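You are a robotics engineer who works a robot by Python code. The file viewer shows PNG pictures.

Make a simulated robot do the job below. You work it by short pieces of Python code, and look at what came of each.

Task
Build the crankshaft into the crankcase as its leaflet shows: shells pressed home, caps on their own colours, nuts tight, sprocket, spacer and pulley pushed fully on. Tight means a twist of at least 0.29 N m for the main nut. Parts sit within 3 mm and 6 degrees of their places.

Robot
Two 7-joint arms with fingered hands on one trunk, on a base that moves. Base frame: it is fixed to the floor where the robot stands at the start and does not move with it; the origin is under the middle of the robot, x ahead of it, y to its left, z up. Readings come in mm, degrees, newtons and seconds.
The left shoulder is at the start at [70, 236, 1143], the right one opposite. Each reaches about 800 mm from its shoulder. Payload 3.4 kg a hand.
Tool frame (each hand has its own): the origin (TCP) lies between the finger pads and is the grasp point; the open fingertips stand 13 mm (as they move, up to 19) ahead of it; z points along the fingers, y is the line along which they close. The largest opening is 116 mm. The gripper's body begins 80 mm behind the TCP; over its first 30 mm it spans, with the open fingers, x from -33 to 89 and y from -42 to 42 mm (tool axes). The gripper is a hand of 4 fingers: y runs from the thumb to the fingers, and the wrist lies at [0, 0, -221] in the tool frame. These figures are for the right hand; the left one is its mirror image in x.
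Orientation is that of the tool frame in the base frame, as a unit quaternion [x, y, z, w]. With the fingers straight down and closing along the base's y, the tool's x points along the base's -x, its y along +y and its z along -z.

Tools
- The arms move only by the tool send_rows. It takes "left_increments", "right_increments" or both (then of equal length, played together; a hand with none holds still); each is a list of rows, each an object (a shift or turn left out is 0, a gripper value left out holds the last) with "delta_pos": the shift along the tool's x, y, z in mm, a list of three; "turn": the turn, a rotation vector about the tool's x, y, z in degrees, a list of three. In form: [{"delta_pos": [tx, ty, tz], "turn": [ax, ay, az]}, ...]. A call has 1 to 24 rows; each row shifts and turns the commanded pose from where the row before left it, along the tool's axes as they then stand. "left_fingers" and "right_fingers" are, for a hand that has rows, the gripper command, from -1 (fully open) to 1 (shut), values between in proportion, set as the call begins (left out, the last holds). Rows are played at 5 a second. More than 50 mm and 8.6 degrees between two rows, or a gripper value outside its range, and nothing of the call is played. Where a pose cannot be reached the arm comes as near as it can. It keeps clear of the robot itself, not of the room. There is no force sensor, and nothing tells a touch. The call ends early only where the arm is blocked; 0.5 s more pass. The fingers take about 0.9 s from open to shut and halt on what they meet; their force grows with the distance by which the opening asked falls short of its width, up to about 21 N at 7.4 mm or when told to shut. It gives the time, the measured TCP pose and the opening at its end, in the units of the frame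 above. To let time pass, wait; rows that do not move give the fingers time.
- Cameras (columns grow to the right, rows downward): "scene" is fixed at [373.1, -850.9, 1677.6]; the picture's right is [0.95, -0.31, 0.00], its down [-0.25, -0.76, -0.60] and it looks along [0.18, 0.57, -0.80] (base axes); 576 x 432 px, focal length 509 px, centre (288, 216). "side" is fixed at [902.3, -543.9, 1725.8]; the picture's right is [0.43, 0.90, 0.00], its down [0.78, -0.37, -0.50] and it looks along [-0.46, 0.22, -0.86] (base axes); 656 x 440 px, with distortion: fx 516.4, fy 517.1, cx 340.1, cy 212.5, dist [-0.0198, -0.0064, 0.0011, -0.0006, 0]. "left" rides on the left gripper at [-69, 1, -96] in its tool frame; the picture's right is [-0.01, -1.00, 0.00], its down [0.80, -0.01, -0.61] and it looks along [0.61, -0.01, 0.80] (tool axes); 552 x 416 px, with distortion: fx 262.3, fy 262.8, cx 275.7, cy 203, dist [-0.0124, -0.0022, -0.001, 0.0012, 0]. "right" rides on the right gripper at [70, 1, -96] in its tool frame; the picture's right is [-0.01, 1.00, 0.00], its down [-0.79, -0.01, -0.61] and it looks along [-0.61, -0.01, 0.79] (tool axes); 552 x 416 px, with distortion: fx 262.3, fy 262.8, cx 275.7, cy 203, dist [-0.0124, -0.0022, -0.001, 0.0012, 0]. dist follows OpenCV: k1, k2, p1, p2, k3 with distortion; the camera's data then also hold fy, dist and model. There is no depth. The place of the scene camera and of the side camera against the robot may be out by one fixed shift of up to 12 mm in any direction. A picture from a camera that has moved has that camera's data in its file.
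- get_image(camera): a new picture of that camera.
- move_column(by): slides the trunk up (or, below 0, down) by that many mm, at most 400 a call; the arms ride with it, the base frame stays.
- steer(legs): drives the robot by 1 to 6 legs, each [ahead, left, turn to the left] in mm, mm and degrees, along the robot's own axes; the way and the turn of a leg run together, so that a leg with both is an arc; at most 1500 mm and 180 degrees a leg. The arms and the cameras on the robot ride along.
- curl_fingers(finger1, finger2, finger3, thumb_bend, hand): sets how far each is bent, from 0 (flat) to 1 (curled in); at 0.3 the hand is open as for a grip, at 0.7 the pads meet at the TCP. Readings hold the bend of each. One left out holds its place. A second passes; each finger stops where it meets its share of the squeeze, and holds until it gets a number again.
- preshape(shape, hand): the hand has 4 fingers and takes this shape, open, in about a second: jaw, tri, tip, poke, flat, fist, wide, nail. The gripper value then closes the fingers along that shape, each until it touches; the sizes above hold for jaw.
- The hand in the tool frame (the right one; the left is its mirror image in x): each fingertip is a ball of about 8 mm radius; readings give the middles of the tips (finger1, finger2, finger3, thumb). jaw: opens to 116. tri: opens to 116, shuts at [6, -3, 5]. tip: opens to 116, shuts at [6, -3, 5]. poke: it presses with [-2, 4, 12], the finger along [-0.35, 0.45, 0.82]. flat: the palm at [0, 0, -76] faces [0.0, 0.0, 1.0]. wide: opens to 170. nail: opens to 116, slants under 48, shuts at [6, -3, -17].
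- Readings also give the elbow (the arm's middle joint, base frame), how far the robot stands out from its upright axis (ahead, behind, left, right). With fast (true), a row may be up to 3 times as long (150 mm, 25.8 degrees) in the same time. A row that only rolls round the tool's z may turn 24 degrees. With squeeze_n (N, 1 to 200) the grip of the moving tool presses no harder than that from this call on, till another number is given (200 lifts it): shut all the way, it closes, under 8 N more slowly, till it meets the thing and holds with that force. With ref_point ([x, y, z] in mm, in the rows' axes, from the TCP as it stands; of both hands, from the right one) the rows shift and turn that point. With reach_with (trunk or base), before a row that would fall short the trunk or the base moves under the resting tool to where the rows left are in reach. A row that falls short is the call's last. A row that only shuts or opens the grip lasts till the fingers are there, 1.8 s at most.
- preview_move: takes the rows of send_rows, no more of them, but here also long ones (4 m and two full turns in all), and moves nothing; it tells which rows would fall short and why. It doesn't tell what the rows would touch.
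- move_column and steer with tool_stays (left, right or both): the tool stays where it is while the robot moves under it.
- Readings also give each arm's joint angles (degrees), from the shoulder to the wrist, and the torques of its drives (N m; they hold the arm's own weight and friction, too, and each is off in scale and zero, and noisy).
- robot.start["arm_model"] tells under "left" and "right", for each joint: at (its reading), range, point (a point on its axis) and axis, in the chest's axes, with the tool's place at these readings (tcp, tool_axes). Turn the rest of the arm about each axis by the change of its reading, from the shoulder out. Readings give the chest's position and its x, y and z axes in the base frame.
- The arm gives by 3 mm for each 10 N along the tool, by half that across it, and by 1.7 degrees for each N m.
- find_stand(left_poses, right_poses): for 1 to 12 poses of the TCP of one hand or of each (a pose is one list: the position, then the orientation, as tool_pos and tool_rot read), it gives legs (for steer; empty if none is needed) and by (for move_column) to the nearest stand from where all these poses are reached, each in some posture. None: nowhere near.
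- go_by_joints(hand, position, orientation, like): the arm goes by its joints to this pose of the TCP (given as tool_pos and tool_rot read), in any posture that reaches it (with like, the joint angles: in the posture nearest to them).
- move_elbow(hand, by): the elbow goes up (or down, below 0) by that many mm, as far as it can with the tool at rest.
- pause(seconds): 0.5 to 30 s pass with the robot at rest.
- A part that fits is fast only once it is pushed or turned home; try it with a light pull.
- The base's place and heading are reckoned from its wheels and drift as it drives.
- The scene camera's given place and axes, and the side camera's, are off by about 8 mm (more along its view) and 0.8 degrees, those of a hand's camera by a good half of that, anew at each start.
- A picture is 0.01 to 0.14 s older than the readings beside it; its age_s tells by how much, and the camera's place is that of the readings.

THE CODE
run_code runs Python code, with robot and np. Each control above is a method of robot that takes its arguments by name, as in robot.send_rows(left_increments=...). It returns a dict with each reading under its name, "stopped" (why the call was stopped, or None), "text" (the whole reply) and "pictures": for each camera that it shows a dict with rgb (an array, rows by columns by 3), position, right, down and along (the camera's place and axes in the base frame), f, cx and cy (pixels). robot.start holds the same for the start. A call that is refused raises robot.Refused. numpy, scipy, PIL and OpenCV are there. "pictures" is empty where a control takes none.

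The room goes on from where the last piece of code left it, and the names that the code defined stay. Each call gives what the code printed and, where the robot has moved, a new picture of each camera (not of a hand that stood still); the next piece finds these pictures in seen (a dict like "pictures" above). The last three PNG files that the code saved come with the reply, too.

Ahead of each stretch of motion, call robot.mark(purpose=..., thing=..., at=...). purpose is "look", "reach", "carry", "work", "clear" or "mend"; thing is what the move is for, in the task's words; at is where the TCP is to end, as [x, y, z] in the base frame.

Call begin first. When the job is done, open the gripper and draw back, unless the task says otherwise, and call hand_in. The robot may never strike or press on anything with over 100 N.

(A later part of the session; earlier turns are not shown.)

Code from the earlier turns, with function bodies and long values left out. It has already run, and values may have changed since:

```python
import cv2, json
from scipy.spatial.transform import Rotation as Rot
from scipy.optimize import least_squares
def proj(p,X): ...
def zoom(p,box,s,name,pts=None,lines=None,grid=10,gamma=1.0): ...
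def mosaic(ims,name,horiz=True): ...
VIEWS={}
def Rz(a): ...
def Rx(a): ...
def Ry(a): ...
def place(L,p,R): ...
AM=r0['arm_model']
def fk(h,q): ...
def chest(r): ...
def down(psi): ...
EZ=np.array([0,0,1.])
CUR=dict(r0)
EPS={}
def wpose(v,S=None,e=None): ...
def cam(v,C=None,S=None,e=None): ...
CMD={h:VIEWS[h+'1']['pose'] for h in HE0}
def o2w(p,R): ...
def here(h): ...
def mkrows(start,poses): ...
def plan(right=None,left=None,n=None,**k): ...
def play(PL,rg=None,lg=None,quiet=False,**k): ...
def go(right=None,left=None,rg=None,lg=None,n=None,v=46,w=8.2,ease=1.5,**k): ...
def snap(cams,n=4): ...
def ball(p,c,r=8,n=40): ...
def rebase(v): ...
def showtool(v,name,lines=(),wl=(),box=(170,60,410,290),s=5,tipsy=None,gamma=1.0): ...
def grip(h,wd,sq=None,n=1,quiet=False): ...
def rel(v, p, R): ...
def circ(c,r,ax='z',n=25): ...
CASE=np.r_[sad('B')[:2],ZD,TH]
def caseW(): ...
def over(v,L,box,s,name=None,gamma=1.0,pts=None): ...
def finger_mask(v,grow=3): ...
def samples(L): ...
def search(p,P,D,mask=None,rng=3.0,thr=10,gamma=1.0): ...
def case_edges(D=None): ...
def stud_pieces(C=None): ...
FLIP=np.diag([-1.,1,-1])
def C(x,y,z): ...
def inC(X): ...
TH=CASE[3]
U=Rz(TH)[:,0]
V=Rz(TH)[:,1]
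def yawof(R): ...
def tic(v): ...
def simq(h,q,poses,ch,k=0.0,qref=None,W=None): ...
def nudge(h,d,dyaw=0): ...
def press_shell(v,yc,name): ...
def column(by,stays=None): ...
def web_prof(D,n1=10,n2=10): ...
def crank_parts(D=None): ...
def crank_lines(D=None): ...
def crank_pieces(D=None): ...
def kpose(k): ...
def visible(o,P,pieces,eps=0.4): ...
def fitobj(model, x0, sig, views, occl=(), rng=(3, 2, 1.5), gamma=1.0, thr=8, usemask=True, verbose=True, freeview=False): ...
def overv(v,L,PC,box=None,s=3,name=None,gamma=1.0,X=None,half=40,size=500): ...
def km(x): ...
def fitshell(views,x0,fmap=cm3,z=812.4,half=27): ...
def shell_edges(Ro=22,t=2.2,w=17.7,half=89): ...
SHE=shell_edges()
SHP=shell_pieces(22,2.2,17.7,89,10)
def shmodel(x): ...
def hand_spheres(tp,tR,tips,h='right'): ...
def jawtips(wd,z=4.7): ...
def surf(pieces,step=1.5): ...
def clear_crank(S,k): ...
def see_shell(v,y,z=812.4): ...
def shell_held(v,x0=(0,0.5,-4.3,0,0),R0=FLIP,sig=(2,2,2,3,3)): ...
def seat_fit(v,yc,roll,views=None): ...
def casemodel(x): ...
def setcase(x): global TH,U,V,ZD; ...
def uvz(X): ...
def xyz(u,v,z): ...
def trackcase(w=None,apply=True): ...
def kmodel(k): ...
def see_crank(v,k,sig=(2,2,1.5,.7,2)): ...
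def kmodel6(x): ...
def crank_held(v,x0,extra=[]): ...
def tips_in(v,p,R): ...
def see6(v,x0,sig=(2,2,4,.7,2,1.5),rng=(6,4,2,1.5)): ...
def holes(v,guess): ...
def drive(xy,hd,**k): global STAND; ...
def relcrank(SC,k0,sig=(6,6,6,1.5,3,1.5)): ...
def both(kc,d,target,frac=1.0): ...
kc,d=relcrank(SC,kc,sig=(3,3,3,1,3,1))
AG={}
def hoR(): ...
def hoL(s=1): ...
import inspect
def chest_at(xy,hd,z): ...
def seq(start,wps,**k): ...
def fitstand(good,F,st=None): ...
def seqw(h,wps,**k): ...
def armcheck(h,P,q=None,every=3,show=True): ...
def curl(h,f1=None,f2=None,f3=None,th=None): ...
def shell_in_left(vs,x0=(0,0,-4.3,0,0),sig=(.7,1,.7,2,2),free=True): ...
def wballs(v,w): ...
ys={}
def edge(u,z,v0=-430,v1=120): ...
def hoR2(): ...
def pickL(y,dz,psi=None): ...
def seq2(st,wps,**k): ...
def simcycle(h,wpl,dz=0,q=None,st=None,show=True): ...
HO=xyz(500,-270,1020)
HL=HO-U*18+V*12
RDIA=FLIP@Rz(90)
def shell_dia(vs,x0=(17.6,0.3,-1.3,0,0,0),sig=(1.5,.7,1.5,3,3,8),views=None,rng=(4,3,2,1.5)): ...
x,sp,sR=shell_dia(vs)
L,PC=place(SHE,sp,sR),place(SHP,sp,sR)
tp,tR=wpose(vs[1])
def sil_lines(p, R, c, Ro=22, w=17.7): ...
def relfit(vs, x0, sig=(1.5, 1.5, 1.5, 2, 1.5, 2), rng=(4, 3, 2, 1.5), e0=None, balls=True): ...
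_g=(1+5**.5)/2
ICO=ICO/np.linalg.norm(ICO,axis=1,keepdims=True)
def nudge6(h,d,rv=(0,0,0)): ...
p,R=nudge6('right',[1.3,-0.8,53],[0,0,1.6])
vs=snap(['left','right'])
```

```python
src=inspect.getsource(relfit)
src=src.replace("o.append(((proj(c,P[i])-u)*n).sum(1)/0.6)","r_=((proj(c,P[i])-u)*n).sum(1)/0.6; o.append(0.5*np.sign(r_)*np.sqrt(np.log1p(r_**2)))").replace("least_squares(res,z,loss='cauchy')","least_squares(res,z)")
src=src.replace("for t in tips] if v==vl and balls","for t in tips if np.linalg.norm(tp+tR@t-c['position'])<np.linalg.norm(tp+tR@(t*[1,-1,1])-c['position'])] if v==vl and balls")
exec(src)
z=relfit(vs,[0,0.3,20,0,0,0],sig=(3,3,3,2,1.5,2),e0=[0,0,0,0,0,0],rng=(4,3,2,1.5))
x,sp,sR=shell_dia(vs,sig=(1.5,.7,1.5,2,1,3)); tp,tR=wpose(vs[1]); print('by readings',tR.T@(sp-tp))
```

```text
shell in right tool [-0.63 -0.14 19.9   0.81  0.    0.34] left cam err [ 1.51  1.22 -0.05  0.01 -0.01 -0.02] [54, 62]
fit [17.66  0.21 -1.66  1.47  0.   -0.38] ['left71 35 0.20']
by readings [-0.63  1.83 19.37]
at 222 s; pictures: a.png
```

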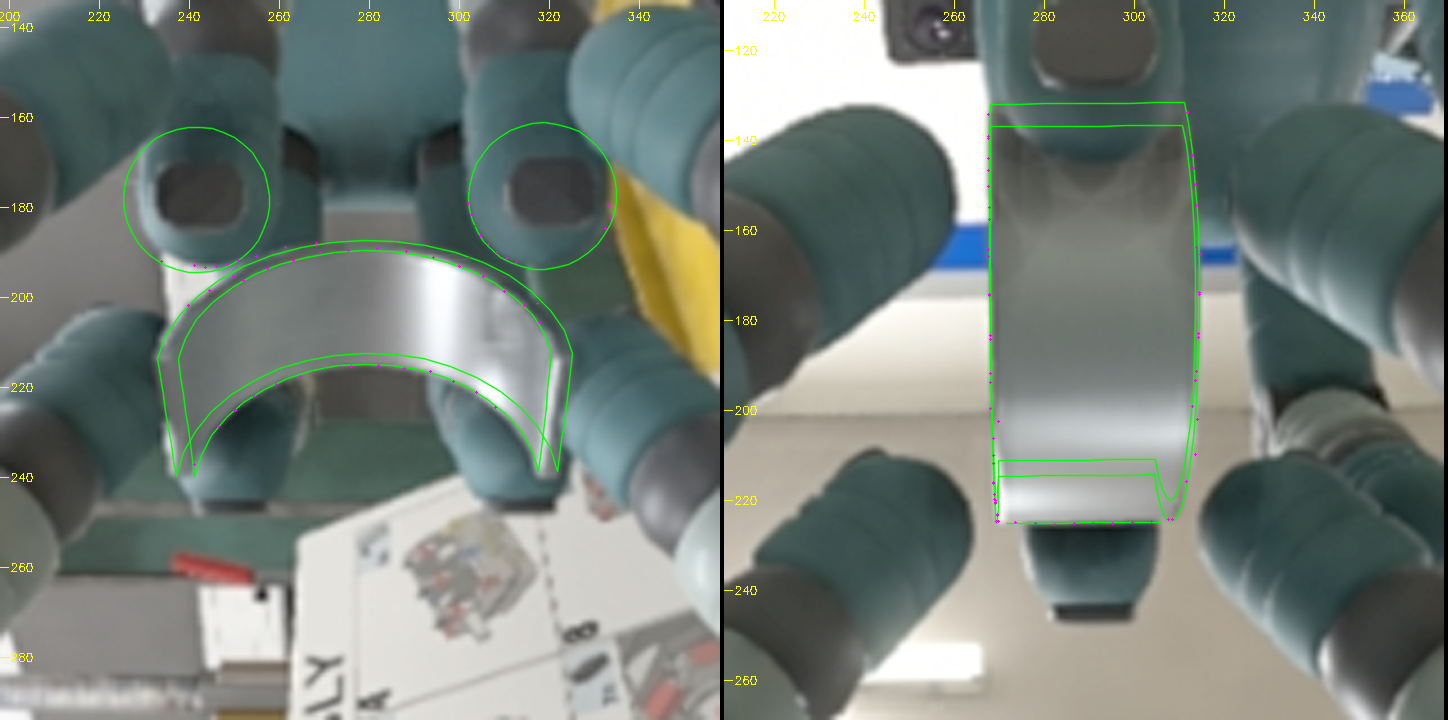

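```python
go(right=[nudge6('right',[-0.9,-0.1,6.4])+(8,)],ease=0.01); print(CUR['right_fingertips'],CUR['left_fingertips'])
vs=snap(['left','right'])
z=relfit(vs,[0,0,13.5,0.8,0,0.3],sig=(3,3,3,2,1.5,2),e0=z[6:],rng=(3,2,1.5))
```

```text
right t 222.8 w [ 530.54 -203.09 1020.3 ] meas-cmd [-1.07  0.71  0.7 ] [0.11 0.13 0.17] grip 21.6 
   q [13.4, 27.0, -37.6, 83.5, -53.7, 60.4, -10.7] tq [7.72, 1.25, 2.89, 5.45, 0.79, 0.19, 0.02] chest z 1340.1
[[18.9, 19.6, 5.1], [-19.0, 19.3, 5.5], [-19.1, -19.3, 4.6], [19.6, -18.9, 5.6]] [[-19.3, 26.8, 5.1], [19.1, 26.8, 4.2], [18.5, -28.3, 5.4], [-19.8, -26.8, 4.9]]
views ['left72', 'right72']
shell in right tool [ 1.14 -0.57 13.85  0.31  0.12 -0.67] left cam err [ 1.09  0.95 -1.22 -0.01  0.02 -0.  ] [65, 43]
at 223 s; pictures: scene, right, side, a.png
```

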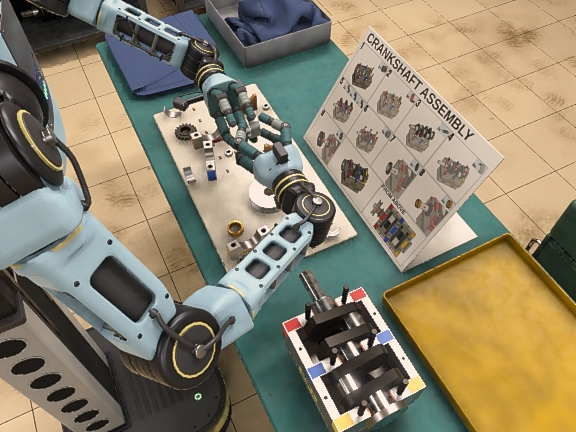

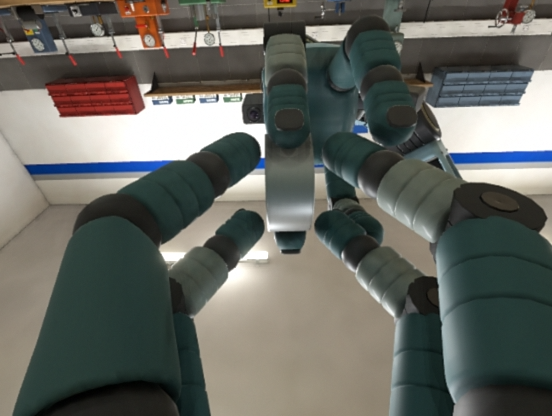

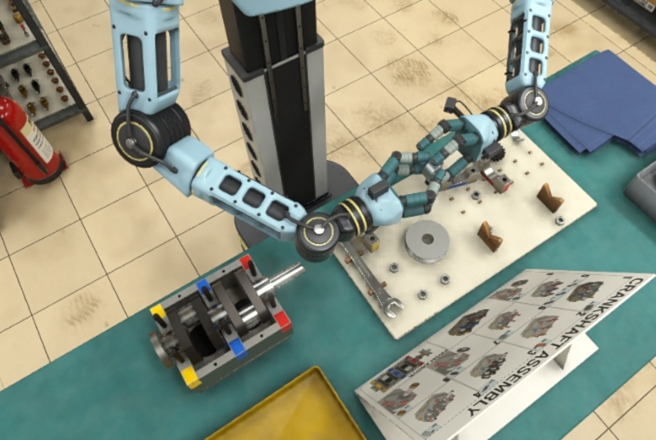

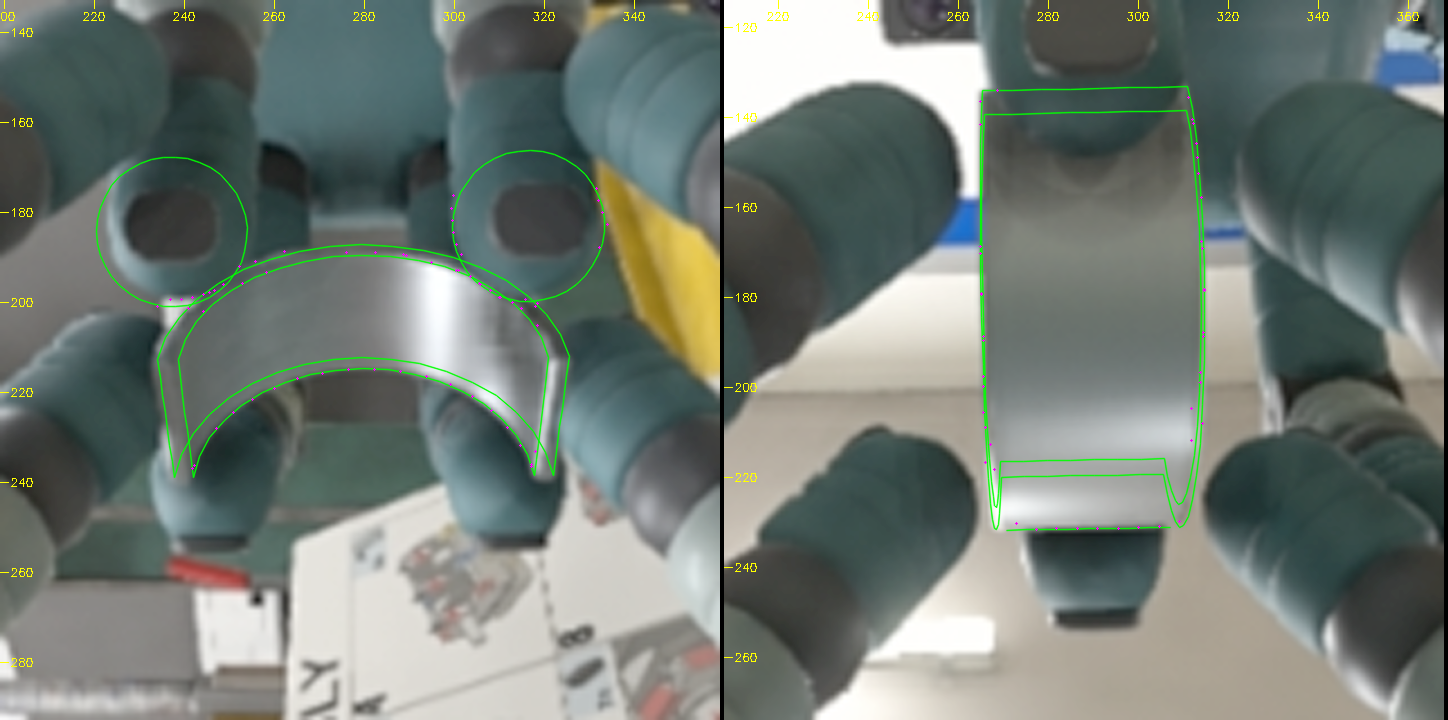

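```python
go(right=[nudge6('right',[0.6,-0.4,0.9])+(8,)],ease=0.01,quiet=True)
grip('right',13,sq=3,n=2); print(CUR['left_fingertips'])
vs=snap(['left','right'])
z=relfit(vs,[0.2,0,13.4,0.3,0,0],sig=(3,3,3,2,1.5,2),e0=z[6:],rng=(3,2,1.5))
```

```text
right t 224.5 w [ 530.97 -201.4  1019.8 ] meas-cmd [-0.92  1.47  0.81] [0.23 0.03 0.17] grip 17.6 
   q [13.6, 26.8, -37.7, 83.0, -53.7, 60.6, -10.9] tq [8.12, 2.1, 3.05, 5.25, 0.77, 0.16, 0.02] chest z 1340.1
   tips [[19.2, 16.2, 3.7], [-19.4, 16.4, 3.5], [-19.0, -14.4, 4.6], [18.9, -15.8, 4.7]]
[[-19.3, 26.8, 5.1], [19.1, 26.8, 4.2], [18.6, -27.1, 4.4], [-19.8, -26.8, 4.9]]
views ['left73', 'right73']
shell in right tool [-0.14  0.61 13.83 -0.77  0.13 -0.39] left cam err [ 0.43  1.26 -0.35 -0.02  0.02  0.  ] [56, 20]
at 225 s; pictures: scene, right, side, a.png
```

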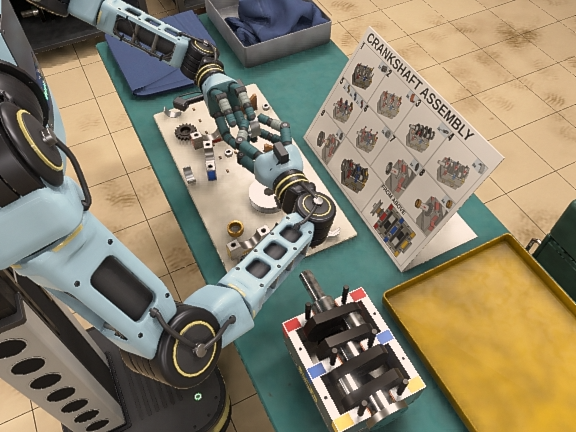

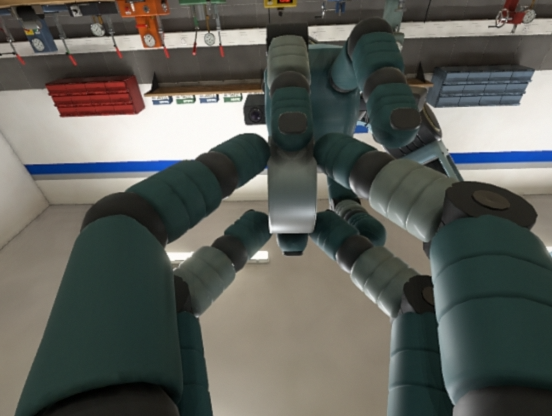

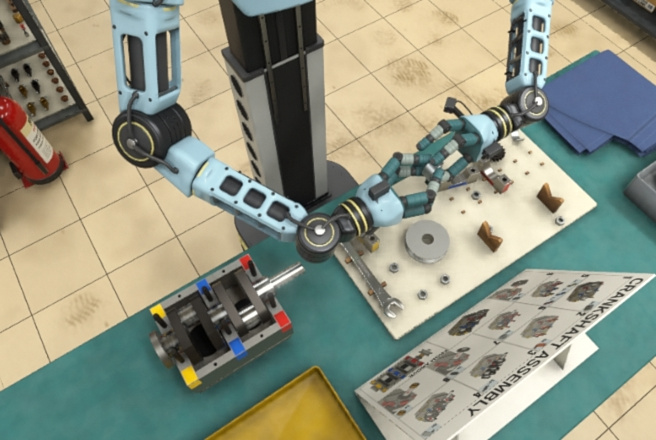

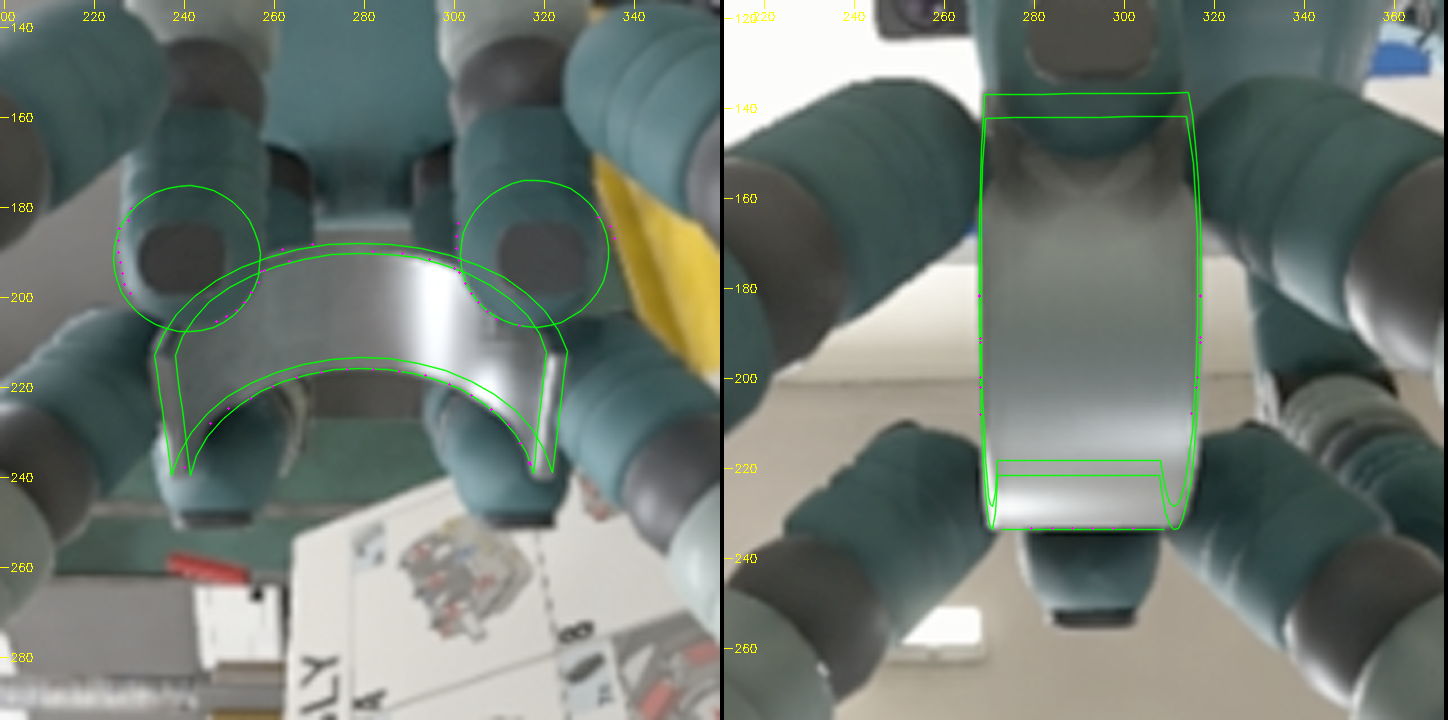

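```python
p,R=here('left')
robot.mark(purpose='clear',thing='silver shell',at=(p+V*45).tolist())
grip('left',58,n=2,quiet=True)
go(left=[(p+V*45,R,25)],ease=1); print(CUR['right_fingertips'],CUR['right_grip_width'],CUR['left_fingertips'])
vs=snap(['left','right'])
z=relfit(vs,z[:6],sig=(1.5,1,1.5,2,1.5,2),e0=z[6:],rng=(3,2,1.5))
```

```text
left t 226.6 w [ 506.55 -147.38 1022.  ] meas-cmd [1.5  1.96 2.  ] [ 0.02 -0.32 -0.11] grip 57.5 
   q [26.2, 49.2, -62.1, 86.4, -21.4, 58.5, 59.3] tq [4.91, 5.59, 4.28, 4.68, 0.83, 0.31, -0.01] chest z 1340.1
[[19.2, 16.2, 3.7], [-19.4, 16.4, 3.5], [-19.0, -14.4, 4.6], [18.9, -15.8, 4.7]] 17.6 [[-19.1, 37.4, 4.7], [19.1, 36.8, 3.8], [18.7, -37.2, 3.6], [-19.0, -37.4, 5.0]]
views ['left74', 'right74']
shell in right tool [ 0.32  0.71 13.81 -1.1  -0.56 -1.09] left cam err [ 0.01  1.34 -0.26 -0.    0.01 -0.  ] [99, 28]
at 227 s; pictures: scene, left, side, a.png
```

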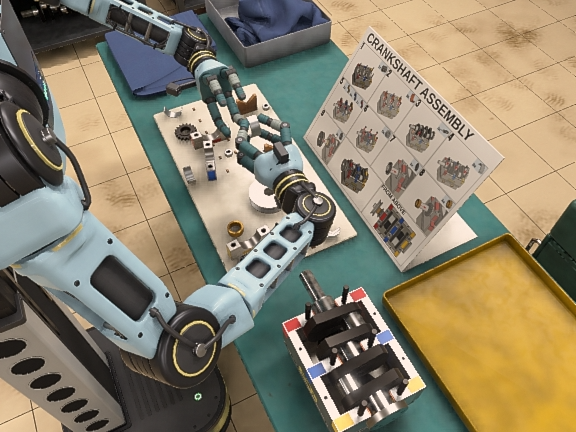

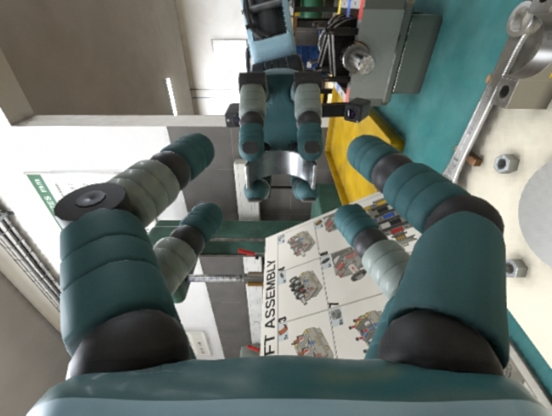

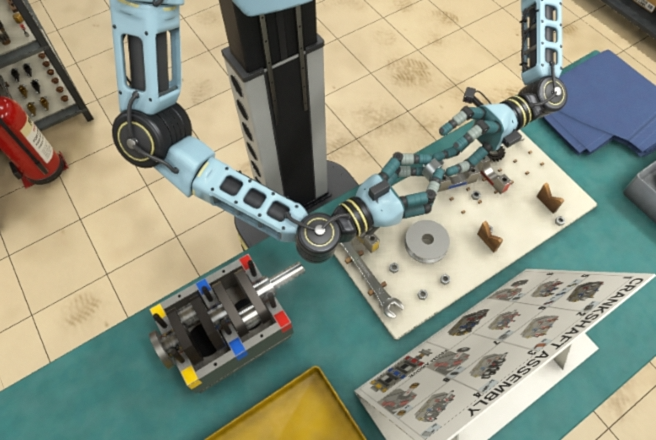

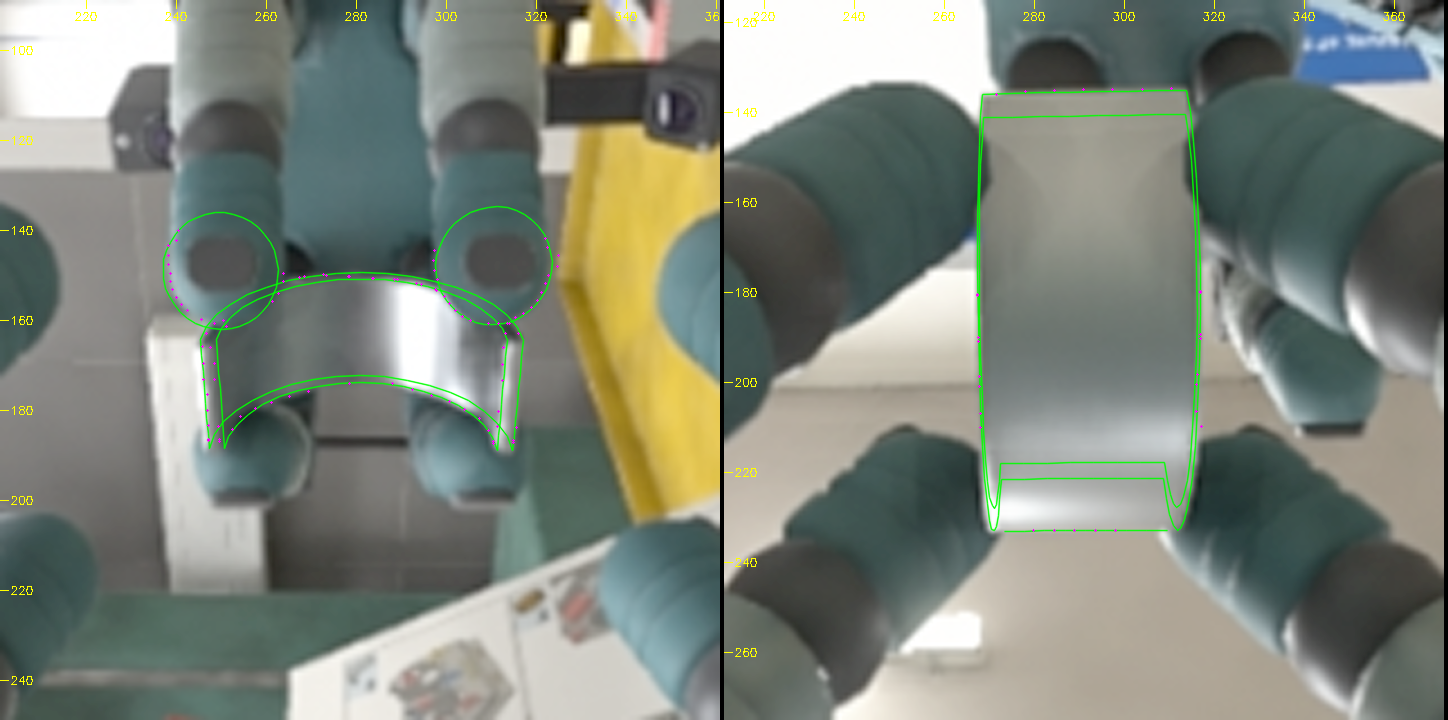

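```python
def body(h,p,R):
    s=1 if h=='right' else -1
    B=np.array([[70*s,0,-100,24],[50*s,0,-135,22],[-45*s,0,-105,22],[0,0,-115,48],[0,0,-165,48],[0,0,-221,62]],float)
    return np.c_[p+B[:,:3]@R.T,B[:,3]]
def boxdist(X,lo,hi): return np.linalg.norm(np.maximum(np.maximum(np.array(lo)-X,X-np.array(hi)),0),axis=-1)
def clearance(h,P,q=None,wd=20):
    ch=chest(CUR); Q=simq(h,CUR[h+'_joint angles'] if q is None else q,P,ch); out=[]
    for (p,R),qq in zip(P,Q):
        p,R=o2w(p,R); S=body(h,p,R); Jl=fk(h,qq)[2]; e,w=[o2w(ch[0]+ch[1]@Jl[i][0],R)[0] for i in(3,5)]
        S=np.r_[S,[np.r_[e+(w-e)*s,62 if s==0 else 50] for s in np.linspace(0,1,6)]]
        X=(S[:,:3]-CASE[:3])@Rz(TH); d=np.minimum(boxdist(X,(-76,-110,-120),(76,95,3)),np.minimum(boxdist(X,(-45,-110,0),(45,95,52)),boxdist(X,(-45,95,-45),(45,163,12))))-S[:,3]
        out.append((round(d.min()),round((S[:,2]-S[:,3]).min())))
    lo,hi=np.array(AM[h]['range']).T; Q=np.array(Q); m=np.minimum(Q-lo,hi-Q).min(0)
    print(h,len(P),'case clearance',min(o[0] for o in out),'lowest',min(o[1] for o in out),'end q',Q[-1].round().astype(int),'margin J%d %.0f'%(m.argmin()+1,m.min())); return Q
rebase(vs[1]); rebase(vs[0])
p,R=here('right'); AG['Ag1']=np.r_[ys['Ag1'][:2]+[0,-0.8],812.4,94.2,0]
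PR=seqw('right',[(C(0,60,120),Rot.from_matrix([R,down(TH)]).mean(weights=[.1,.9]).as_matrix()),(C(0,0,95),down(TH)),(C(0,0,70),down(TH),20)]); Q=clearance('right',PR)
pf,Rf=pickL(AG['Ag1'],0); pl,Rl=here('left')
PLl=seqw('left',[(pf+[0,0,95],Rf),(pf+[0,0,40],Rf),(pf,Rf)]); Q=armcheck('left',PLl)
r=robot.preview_move(left_increments=mkrows(CMD['left'],PLl)); print(r['text'])
```

```text
right 18 case clearance 46 lowest 929 end q [  24   78  -45  107 -107   75  117] margin J4 18
0 [ 27  50 -63  88 -23  57  61] elbow [ 248  149 1173] wrist [ 479   12 1028] tcp [ 480 -209 1018]
3 [ 37  63 -74 105 -44  41  81] elbow [ 243  185 1223] wrist [ 452   12 1084] tcp [ 451 -188  989]
6 [ 51  67 -89 118 -86  38 122] elbow [ 251  195 1255] wrist [ 423  -22 1127] tcp [ 421 -166  958]
9 [  54   61  -94  126 -119   57  155] elbow [ 274  181 1246] wrist [ 392  -80 1140] tcp [ 391 -143  928]
12 [  51   49 -101  119 -134   70  167] elbow [ 301  143 1209] wrist [ 370 -128 1088] tcp [ 370 -128  867]
14 [  47   44 -103  108 -138   64  166] elbow [ 300  126 1187] wrist [ 370 -128 1034] tcp [ 370 -128  812]
every row is in reach
left fingertips at the last pose, as now bent (base frame): [[363.0, -118.0, 807.0], [401.0, -115.0, 808.0], [394.0, -41.0, 808.0], [356.0, -44.0, 807.0]]
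at 227 s; pictures: scene, side
```

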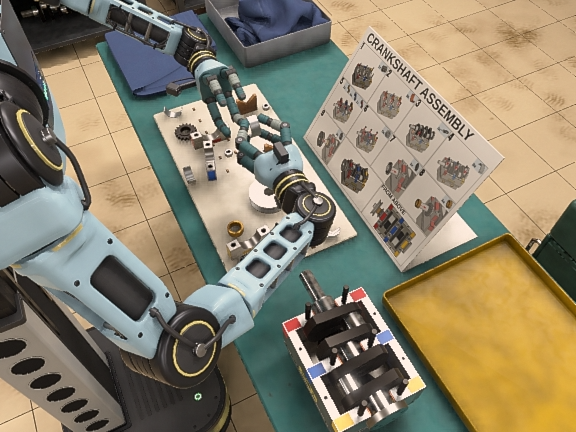

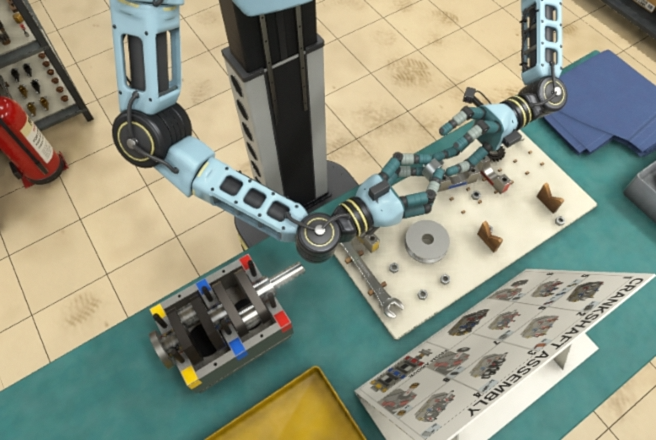

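```python
robot.mark(purpose='carry',thing='silver shell',at=C(0,0,48).tolist())
PL=plan(right=[(C(0,60,120),Rot.from_matrix([R,down(TH)]).mean(weights=[.1,.9]).as_matrix()),(C(0,0,95),down(TH)),(C(0,0,66),down(TH),20)],left=[(pf+[0,0,95],Rf),(pf+[0,0,40],Rf)],v=40)
play(PL); print(CUR['right_fingertips'])
vs=snap(['right','left','side']); v=vs[0]
print(kc)
```

```text
right t 231.7 w [ 566.04 -604.68  968.6 ] meas-cmd [-0.43 -0.55  3.28] [-0.21 -0.25 -0.17] grip 17.5 
   q [21.5, 77.8, -42.2, 108.2, -108.1, 74.8, 117.8] tq [7.41, 8.34, 5.75, 1.78, 0.02, 0.08, 0.05] chest z 1340.7
left t 231.7 w [383.09 -80.81 851.5 ] meas-cmd [-0.44 -1.68 -0.6 ] [0.1  0.23 0.  ] grip 57.7 
   q [49.3, 48.1, -101.5, 116.7, -135.9, 68.7, 166.6] tq [4.67, 2.64, 3.5, 4.73, 0.02, -0.08, -0.03] chest z 1340.7
[[19.3, 14.9, 3.8], [-19.4, 16.4, 3.5], [-19.0, -14.4, 4.6], [18.9, -15.8, 4.7]]
views ['right75', 'left75', 'side75']
[ 566.62 -606.08  899.65    7.79    0.99    0.1 ]
at 232 s; pictures: scene, right, left, side
```

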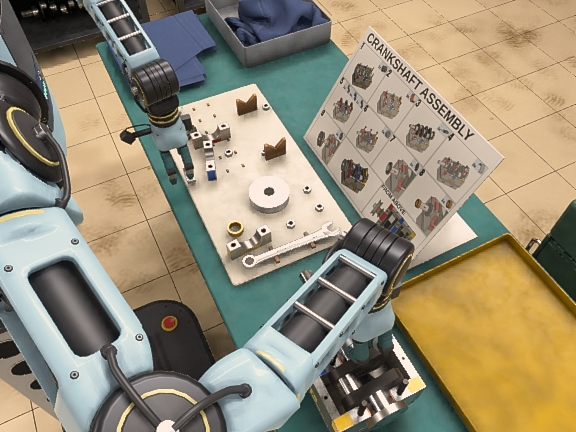

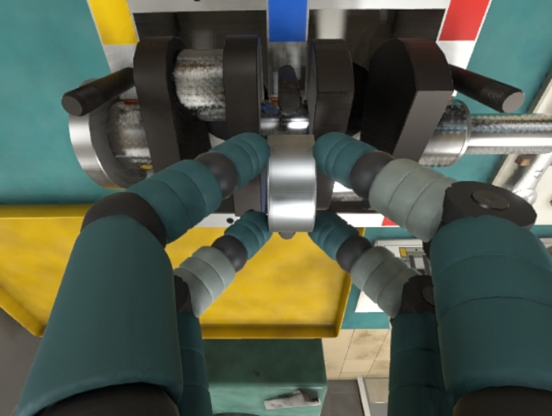

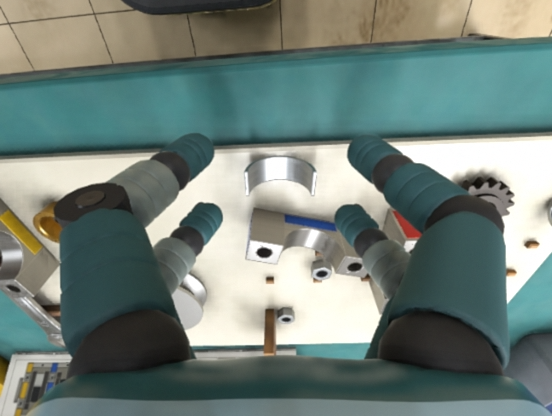

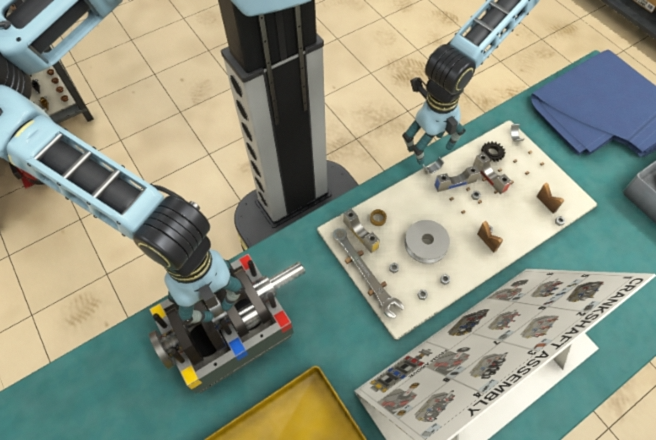

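```python
KREL=np.array([-0.2,-1.0,-0.5,0,1.0,0.1])
def crankW(k=None):
    k=KREL if k is None else k; return kmodel6(np.r_[C(*k[:3]),TH+k[3],k[4],k[5]])
def cyl_sil(c,base,axis,r,h0,h1,n=8):
    d=c-base; d=d-(d@axis)*axis; D=np.linalg.norm(d); e1=d/D; e2=np.cross(axis,e1); a=np.arccos(min(r/D,1))
    return [np.array([base+axis*h+r*(np.cos(a)*e1+s*np.sin(a)*e2) for h in np.linspace(h0,h1,n)]) for s in(-1,1)]
STUDS=[(s*34,k*84.1) for k in(1,0,-1) for s in(-1,1)]
EXTRA=lambda:([],[])
def scene_geo(c,k=None,zs=3):
    KLw,KPw=crankW(k); L=place(case_edges(),CASE[:3],Rz(TH))+KLw
    for x_,y_ in STUDS: L+=cyl_sil(c,C(x_,y_,0),EZ,4.55,zs,34)+[circ([x_,y_,50.6],4.0,n=13)@Rz(TH).T+CASE[:3]]
    eL,eP=EXTRA(); return L+eL,KPw+stud_pieces()+eP
def locate(v,occl=(),rng=(5,3,2,1.5),freek=False,name='a.png',box=(50,0,552,260),s=2.6,gamma=0.6,extraL=()):
    e=EPS.get(v,np.zeros(6)).copy(); k=KREL.copy(); sg=np.array([1.5,1.5,1.0,.15,.15,.25]); ks=np.array([.3,1,.3,.05,2,.05])*(1 if freek else 1e-3)
    for rg in rng:
        p=cam(v,e=e); c0=p['position']; L,PC=scene_geo(c0,k); P,D=samples(L); vi=np.where(visible(c0,P,list(PC)+list(occl)))[0]
        i,u,n=search(p,P[vi],D[vi],finger_mask(v,2),rg,7,gamma); i=vi[i]
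        def res(z):
            Pz=samples(scene_geo(c0,z[6:])[0])[0] if freek else P
            r=((proj(cam(v,e=z[:6]),Pz[i])-u)*n).sum(1)/0.6
            return np.r_[0.6*np.sign(r)*np.sqrt(np.log1p(r**2)),z[:6]/sg,(z[6:]-KREL)/ks]
        so=least_squares(res,np.r_[e,k],x_scale=np.r_[sg,ks]); e=so.x[:6]; k=so.x[6:]
    EPS[v]=e; r=((proj(cam(v),samples(scene_geo(c0,k)[0])[0][i])-u)*n).sum(1)
    print(v,'n',len(i),'med %.2f'%np.median(np.abs(r)),'eps',e,'crank',k if freek else ''); tic(v)
    if name:
        L,PC=scene_geo(c0,k); overv(v,L+list(extraL),list(PC)+list(occl),box=box,s=s,name=name,gamma=gamma)
    return k
def heldshell(v,x0):
    tp,tR=wpose(v); c=cam(v)['position']; R0=tR@Rx(x0[3])@Ry(x0[4])@Rz(x0[5]); S0=[(l-(tp+tR@x0[:3]))@R0 for l in sil_lines(tp+tR@x0[:3],R0,c)]
    def m(x):
        R=tR@Rx(x[3])@Ry(x[4])@Rz(x[5]); return place(SHE+S0,tp+tR@x[:3],R),place(SHP,tp+tR@x[:3],R)
    x=fitobj(m,x0,[.7,1,.7,1,1,1.5],[v],rng=(3,2,1.5),gamma=.7); return x,m(x)
xs,(L,PC)=heldshell(v,z[:6])
k=locate(v,PC,freek=True)
tp,tR=wpose(v); print('shell in case',inC(tp+tR@xs[:3]))
```

```text
fit [ 0.65  0.6  13.77 -1.19 -0.13 -0.55] ['right75 28 0.15']
right75 n 274 med 0.26 eps [ 0.18  0.76 -1.03  0.04 -0.11  0.17] crank [-0.12 -1.13 -0.65 -0.   -0.5   0.1 ]
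tool in case [-0.75  0.3  68.15] [-0.21 -0.3   0.02] cmd [ 0. -0. 66.]
shell in case [-1.33  0.84 54.37]
at 232 s; pictures: a.png
```

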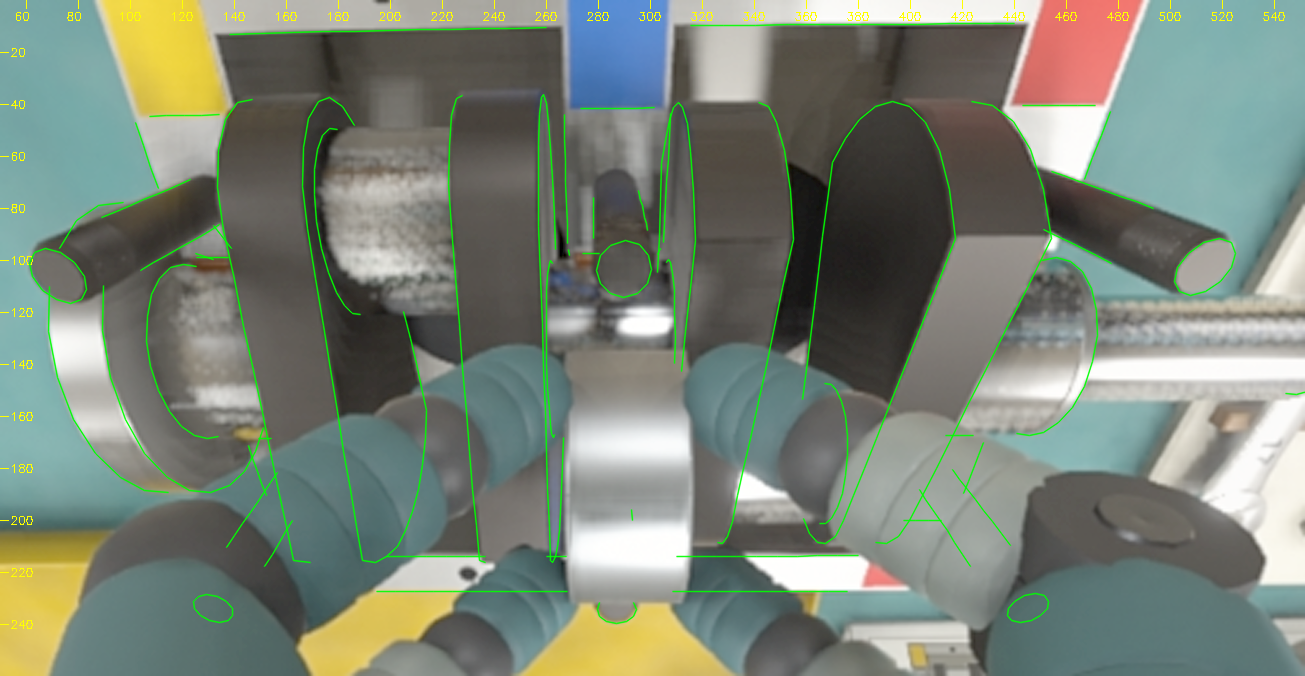

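```python
KREL[:]=[-0.15,-1.1,-0.6,0,0.2,0.1]
def place_target(v,xs,yc,z):
    R=down(TH+xs[5]); return rel(v,C(0,yc,z)-R@[xs[0],xs[1],0],R)
p,R=place_target(v,xs,-0.3,48.8)
go(right=[(p,R,10)],ease=1)
v=snap(['right'])[0]; xs,(L,PC)=heldshell(v,xs); locate(v,PC); tp,tR=wpose(v); print('shell in case',inC(tp+tR@xs[:3]))
```

```text
right t 233.1 w [ 566.4  -607.58  947.7 ] meas-cmd [-1.58 -2.46  1.73] [-0.33 -0.31 -0.41] grip 17.5 
   q [20.6, 75.7, -43.2, 105.7, -109.8, 73.2, 117.7] tq [6.65, 9.33, 5.33, 2.1, -0.02, -0.04, 0.06] chest z 1340.7
views ['right76']
fit [ 0.8   0.64 13.42 -1.27  0.14 -0.49] ['right76 27 0.18']
right76 n 246 med 0.35 eps [ 0.75  1.76  0.09  0.1  -0.02  0.15] crank 
tool in case [-0.32 -0.93 48.87] [-0.03 -0.02 -0.78] cmd [ 1.39 -1.21 46.65]
shell in case [-1.11 -0.28 35.45]
at 233 s; pictures: scene, right, side, a.png
```

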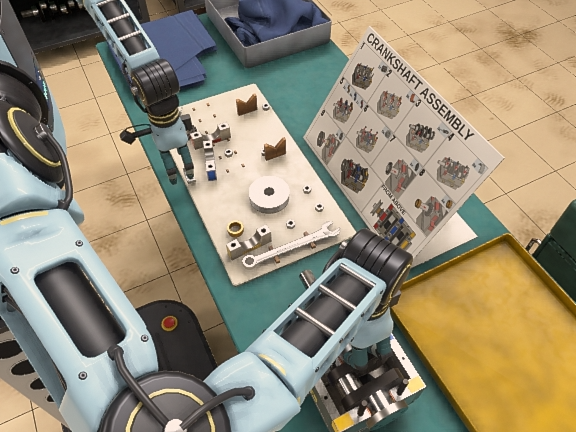

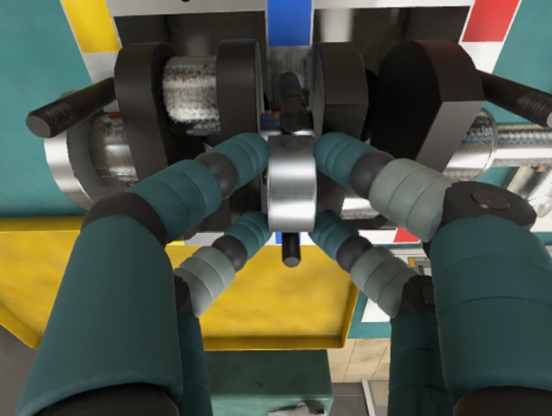

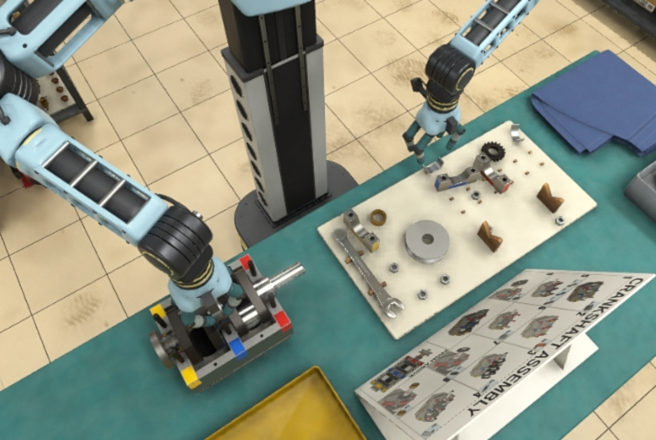

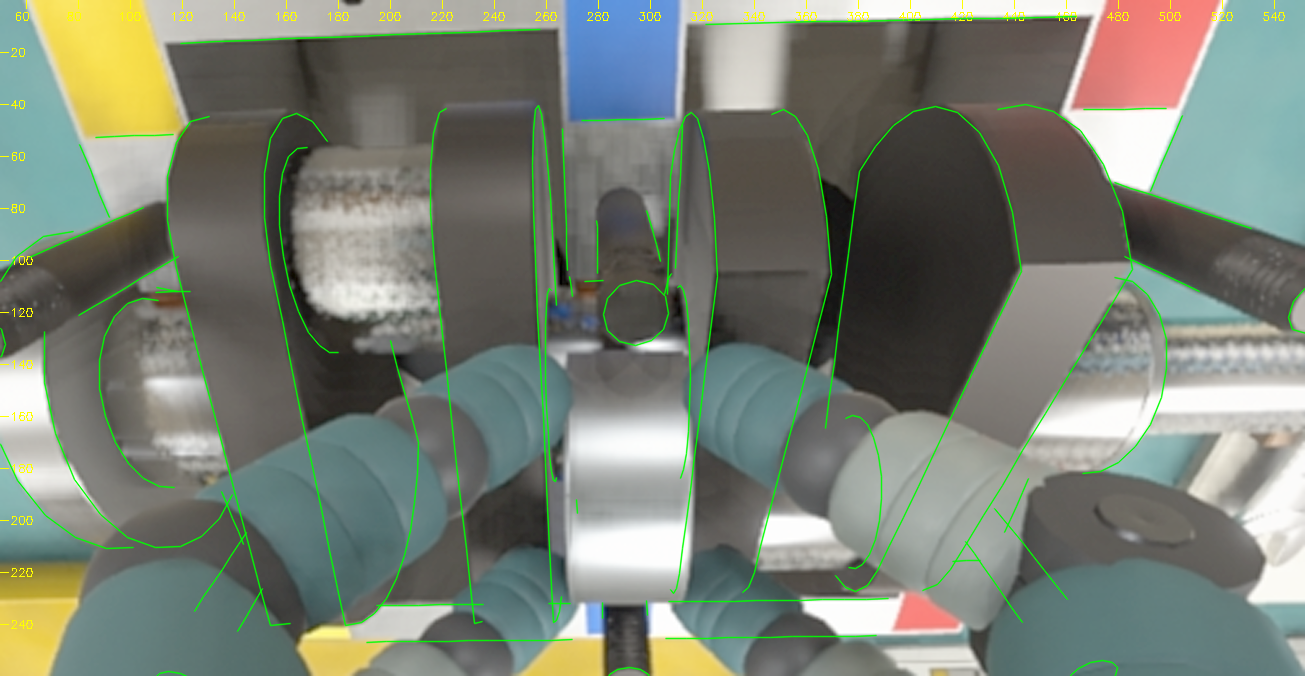

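```python
p,R=here('right'); go(right=[(p+U*1.0-EZ*0.7,R,8)],ease=0.01,quiet=True)
grip('right',30,sq=15,n=2)
v=snap(['right'])[0]
def seatmodel(x):
    R=Rz(TH+x[3])@Ry(180+x[4])@Rx(x[5]); return place(SHE,C(*x[:3]),R),place(SHP,C(*x[:3]),R)
locate(v,seatmodel([0,0,0,0,0,0])[1],name=None)
over(v,seatmodel([0,0,0,0,0,0])[0],(230,70,350,220),6,'a.png',gamma=0.7);
```

```text
right t 234.9 w [ 567.9 -607.6  948.1] meas-cmd [-1.07 -2.61  2.83] [-0.33 -0.31 -0.41] grip 30.8 
   q [21.0, 75.2, -43.1, 105.1, -109.9, 73.6, 117.5] tq [7.09, 8.92, 5.42, 1.98, 0.03, 0.04, 0.03] chest z 1340.7
   tips [[19.3, 22.5, 4.3], [-18.7, 22.1, 3.9], [-19.3, -22.4, 4.1], [19.1, -23.1, 4.1]]
views ['right77']
right77 n 306 med 0.38 eps [ 0.26  2.34 -0.26  0.07  0.    0.17] crank 
tool in case [ 1.99 -1.3  49.01] [-0.03  0.01 -0.78] cmd [ 2.39 -1.21 45.95]
at 235 s; pictures: scene, right, side, a.png
```

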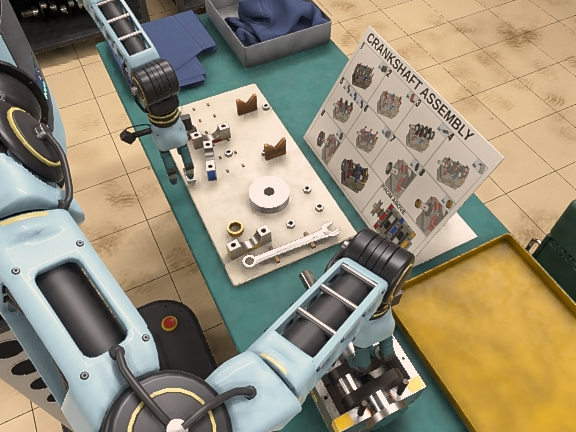

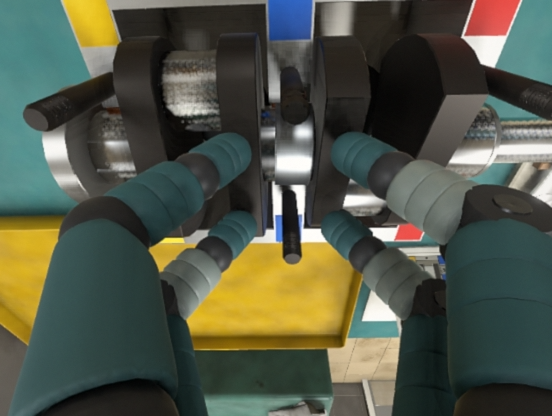

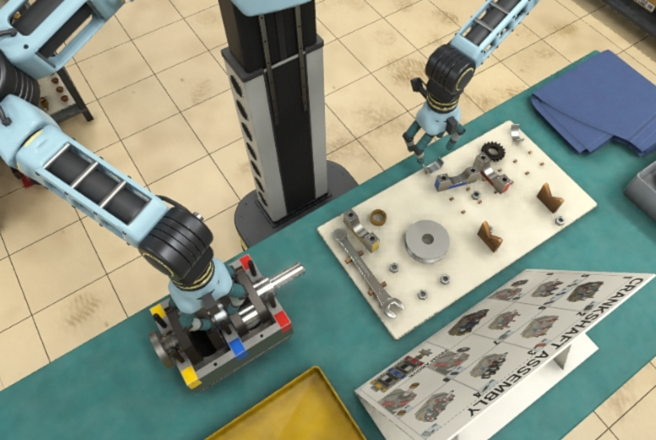

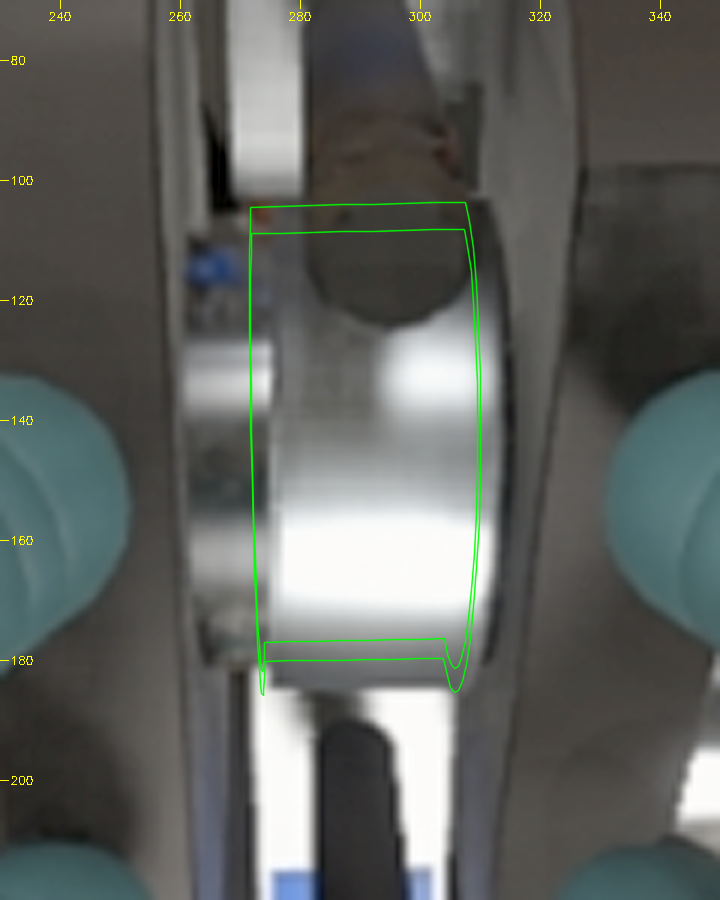

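```python
y,d=see_shell('left75',AG['Ag1'])
pL,RL=nudge('left',d-[18.5,0,-1.0],((y[3]+90-yawof(wpose('left75')[1])+180)%360-180))
print(yawof(RL))
robot.mark(purpose='reach',thing='silver shell',at=pL.tolist())
rebase(v); p,R=here('right')
RW=Rot.from_matrix([hoR2(),down(TH)]).mean(weights=[.1,.9]).as_matrix()
PL=plan(right=[(C(0,0,95),down(TH),30),(C(0,60,120),RW),(HO-V*42,hoR2())]); clearance('right',PL['right'])
a=plan(left=[(pL+[0,0,15],RL,25),(pL,RL,10)],ease=1)['left']; n=len(PL['right']); PL['left']=[CMD['left']]*(n-len(a))+a
play(PL,rg=23.5)
v=snap(['left'])[0]; y,d=see_shell(v,y)
L,PC=shmodel(y); showtool(v,'a.png',wl=L,box=(170,110,390,290),s=4);
```

```text
fit [402.18 -77.86 812.41  94.69  -0.45] ['left75 75 0.26']
shell in tool [19.56 -0.95 39.59] dyaw 270.5
-175.34202129460965
right 19 case clearance 20 lowest 926 end q [ 13  32 -35  83 -50  64 -14] margin J4 18
right t 240.1 w [ 535.2  -245.56 1020.1 ] meas-cmd [-1.11 -0.61  0.1 ] [ 0.18 -0.04 -0.11] grip 24.5 
   q [12.1, 32.6, -35.8, 84.0, -49.0, 63.8, -14.7] tq [8.26, 2.51, 3.32, 4.79, 0.8, 0.27, -0.01] chest z 1339.9
left t 240.1 w [382.49 -80.6  811.5 ] meas-cmd [-2.01 -2.52 -0.01] [-0.01  0.23  0.11] grip 57.7 
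   q [46.6, 44.3, -103.4, 108.4, -138.2, 63.6, 166.6] tq [4.78, 2.07, 3.24, 4.75, -0.03, -0.01, -0.01] chest z 1339.9
views ['left78']
fit [402.03 -78.36 812.66  94.87  -2.06] ['left78 74 0.26']
shell in tool [18.98 -0.11 -0.64] dyaw 270.1
at 240 s; pictures: scene, right, left, side, a.png
```

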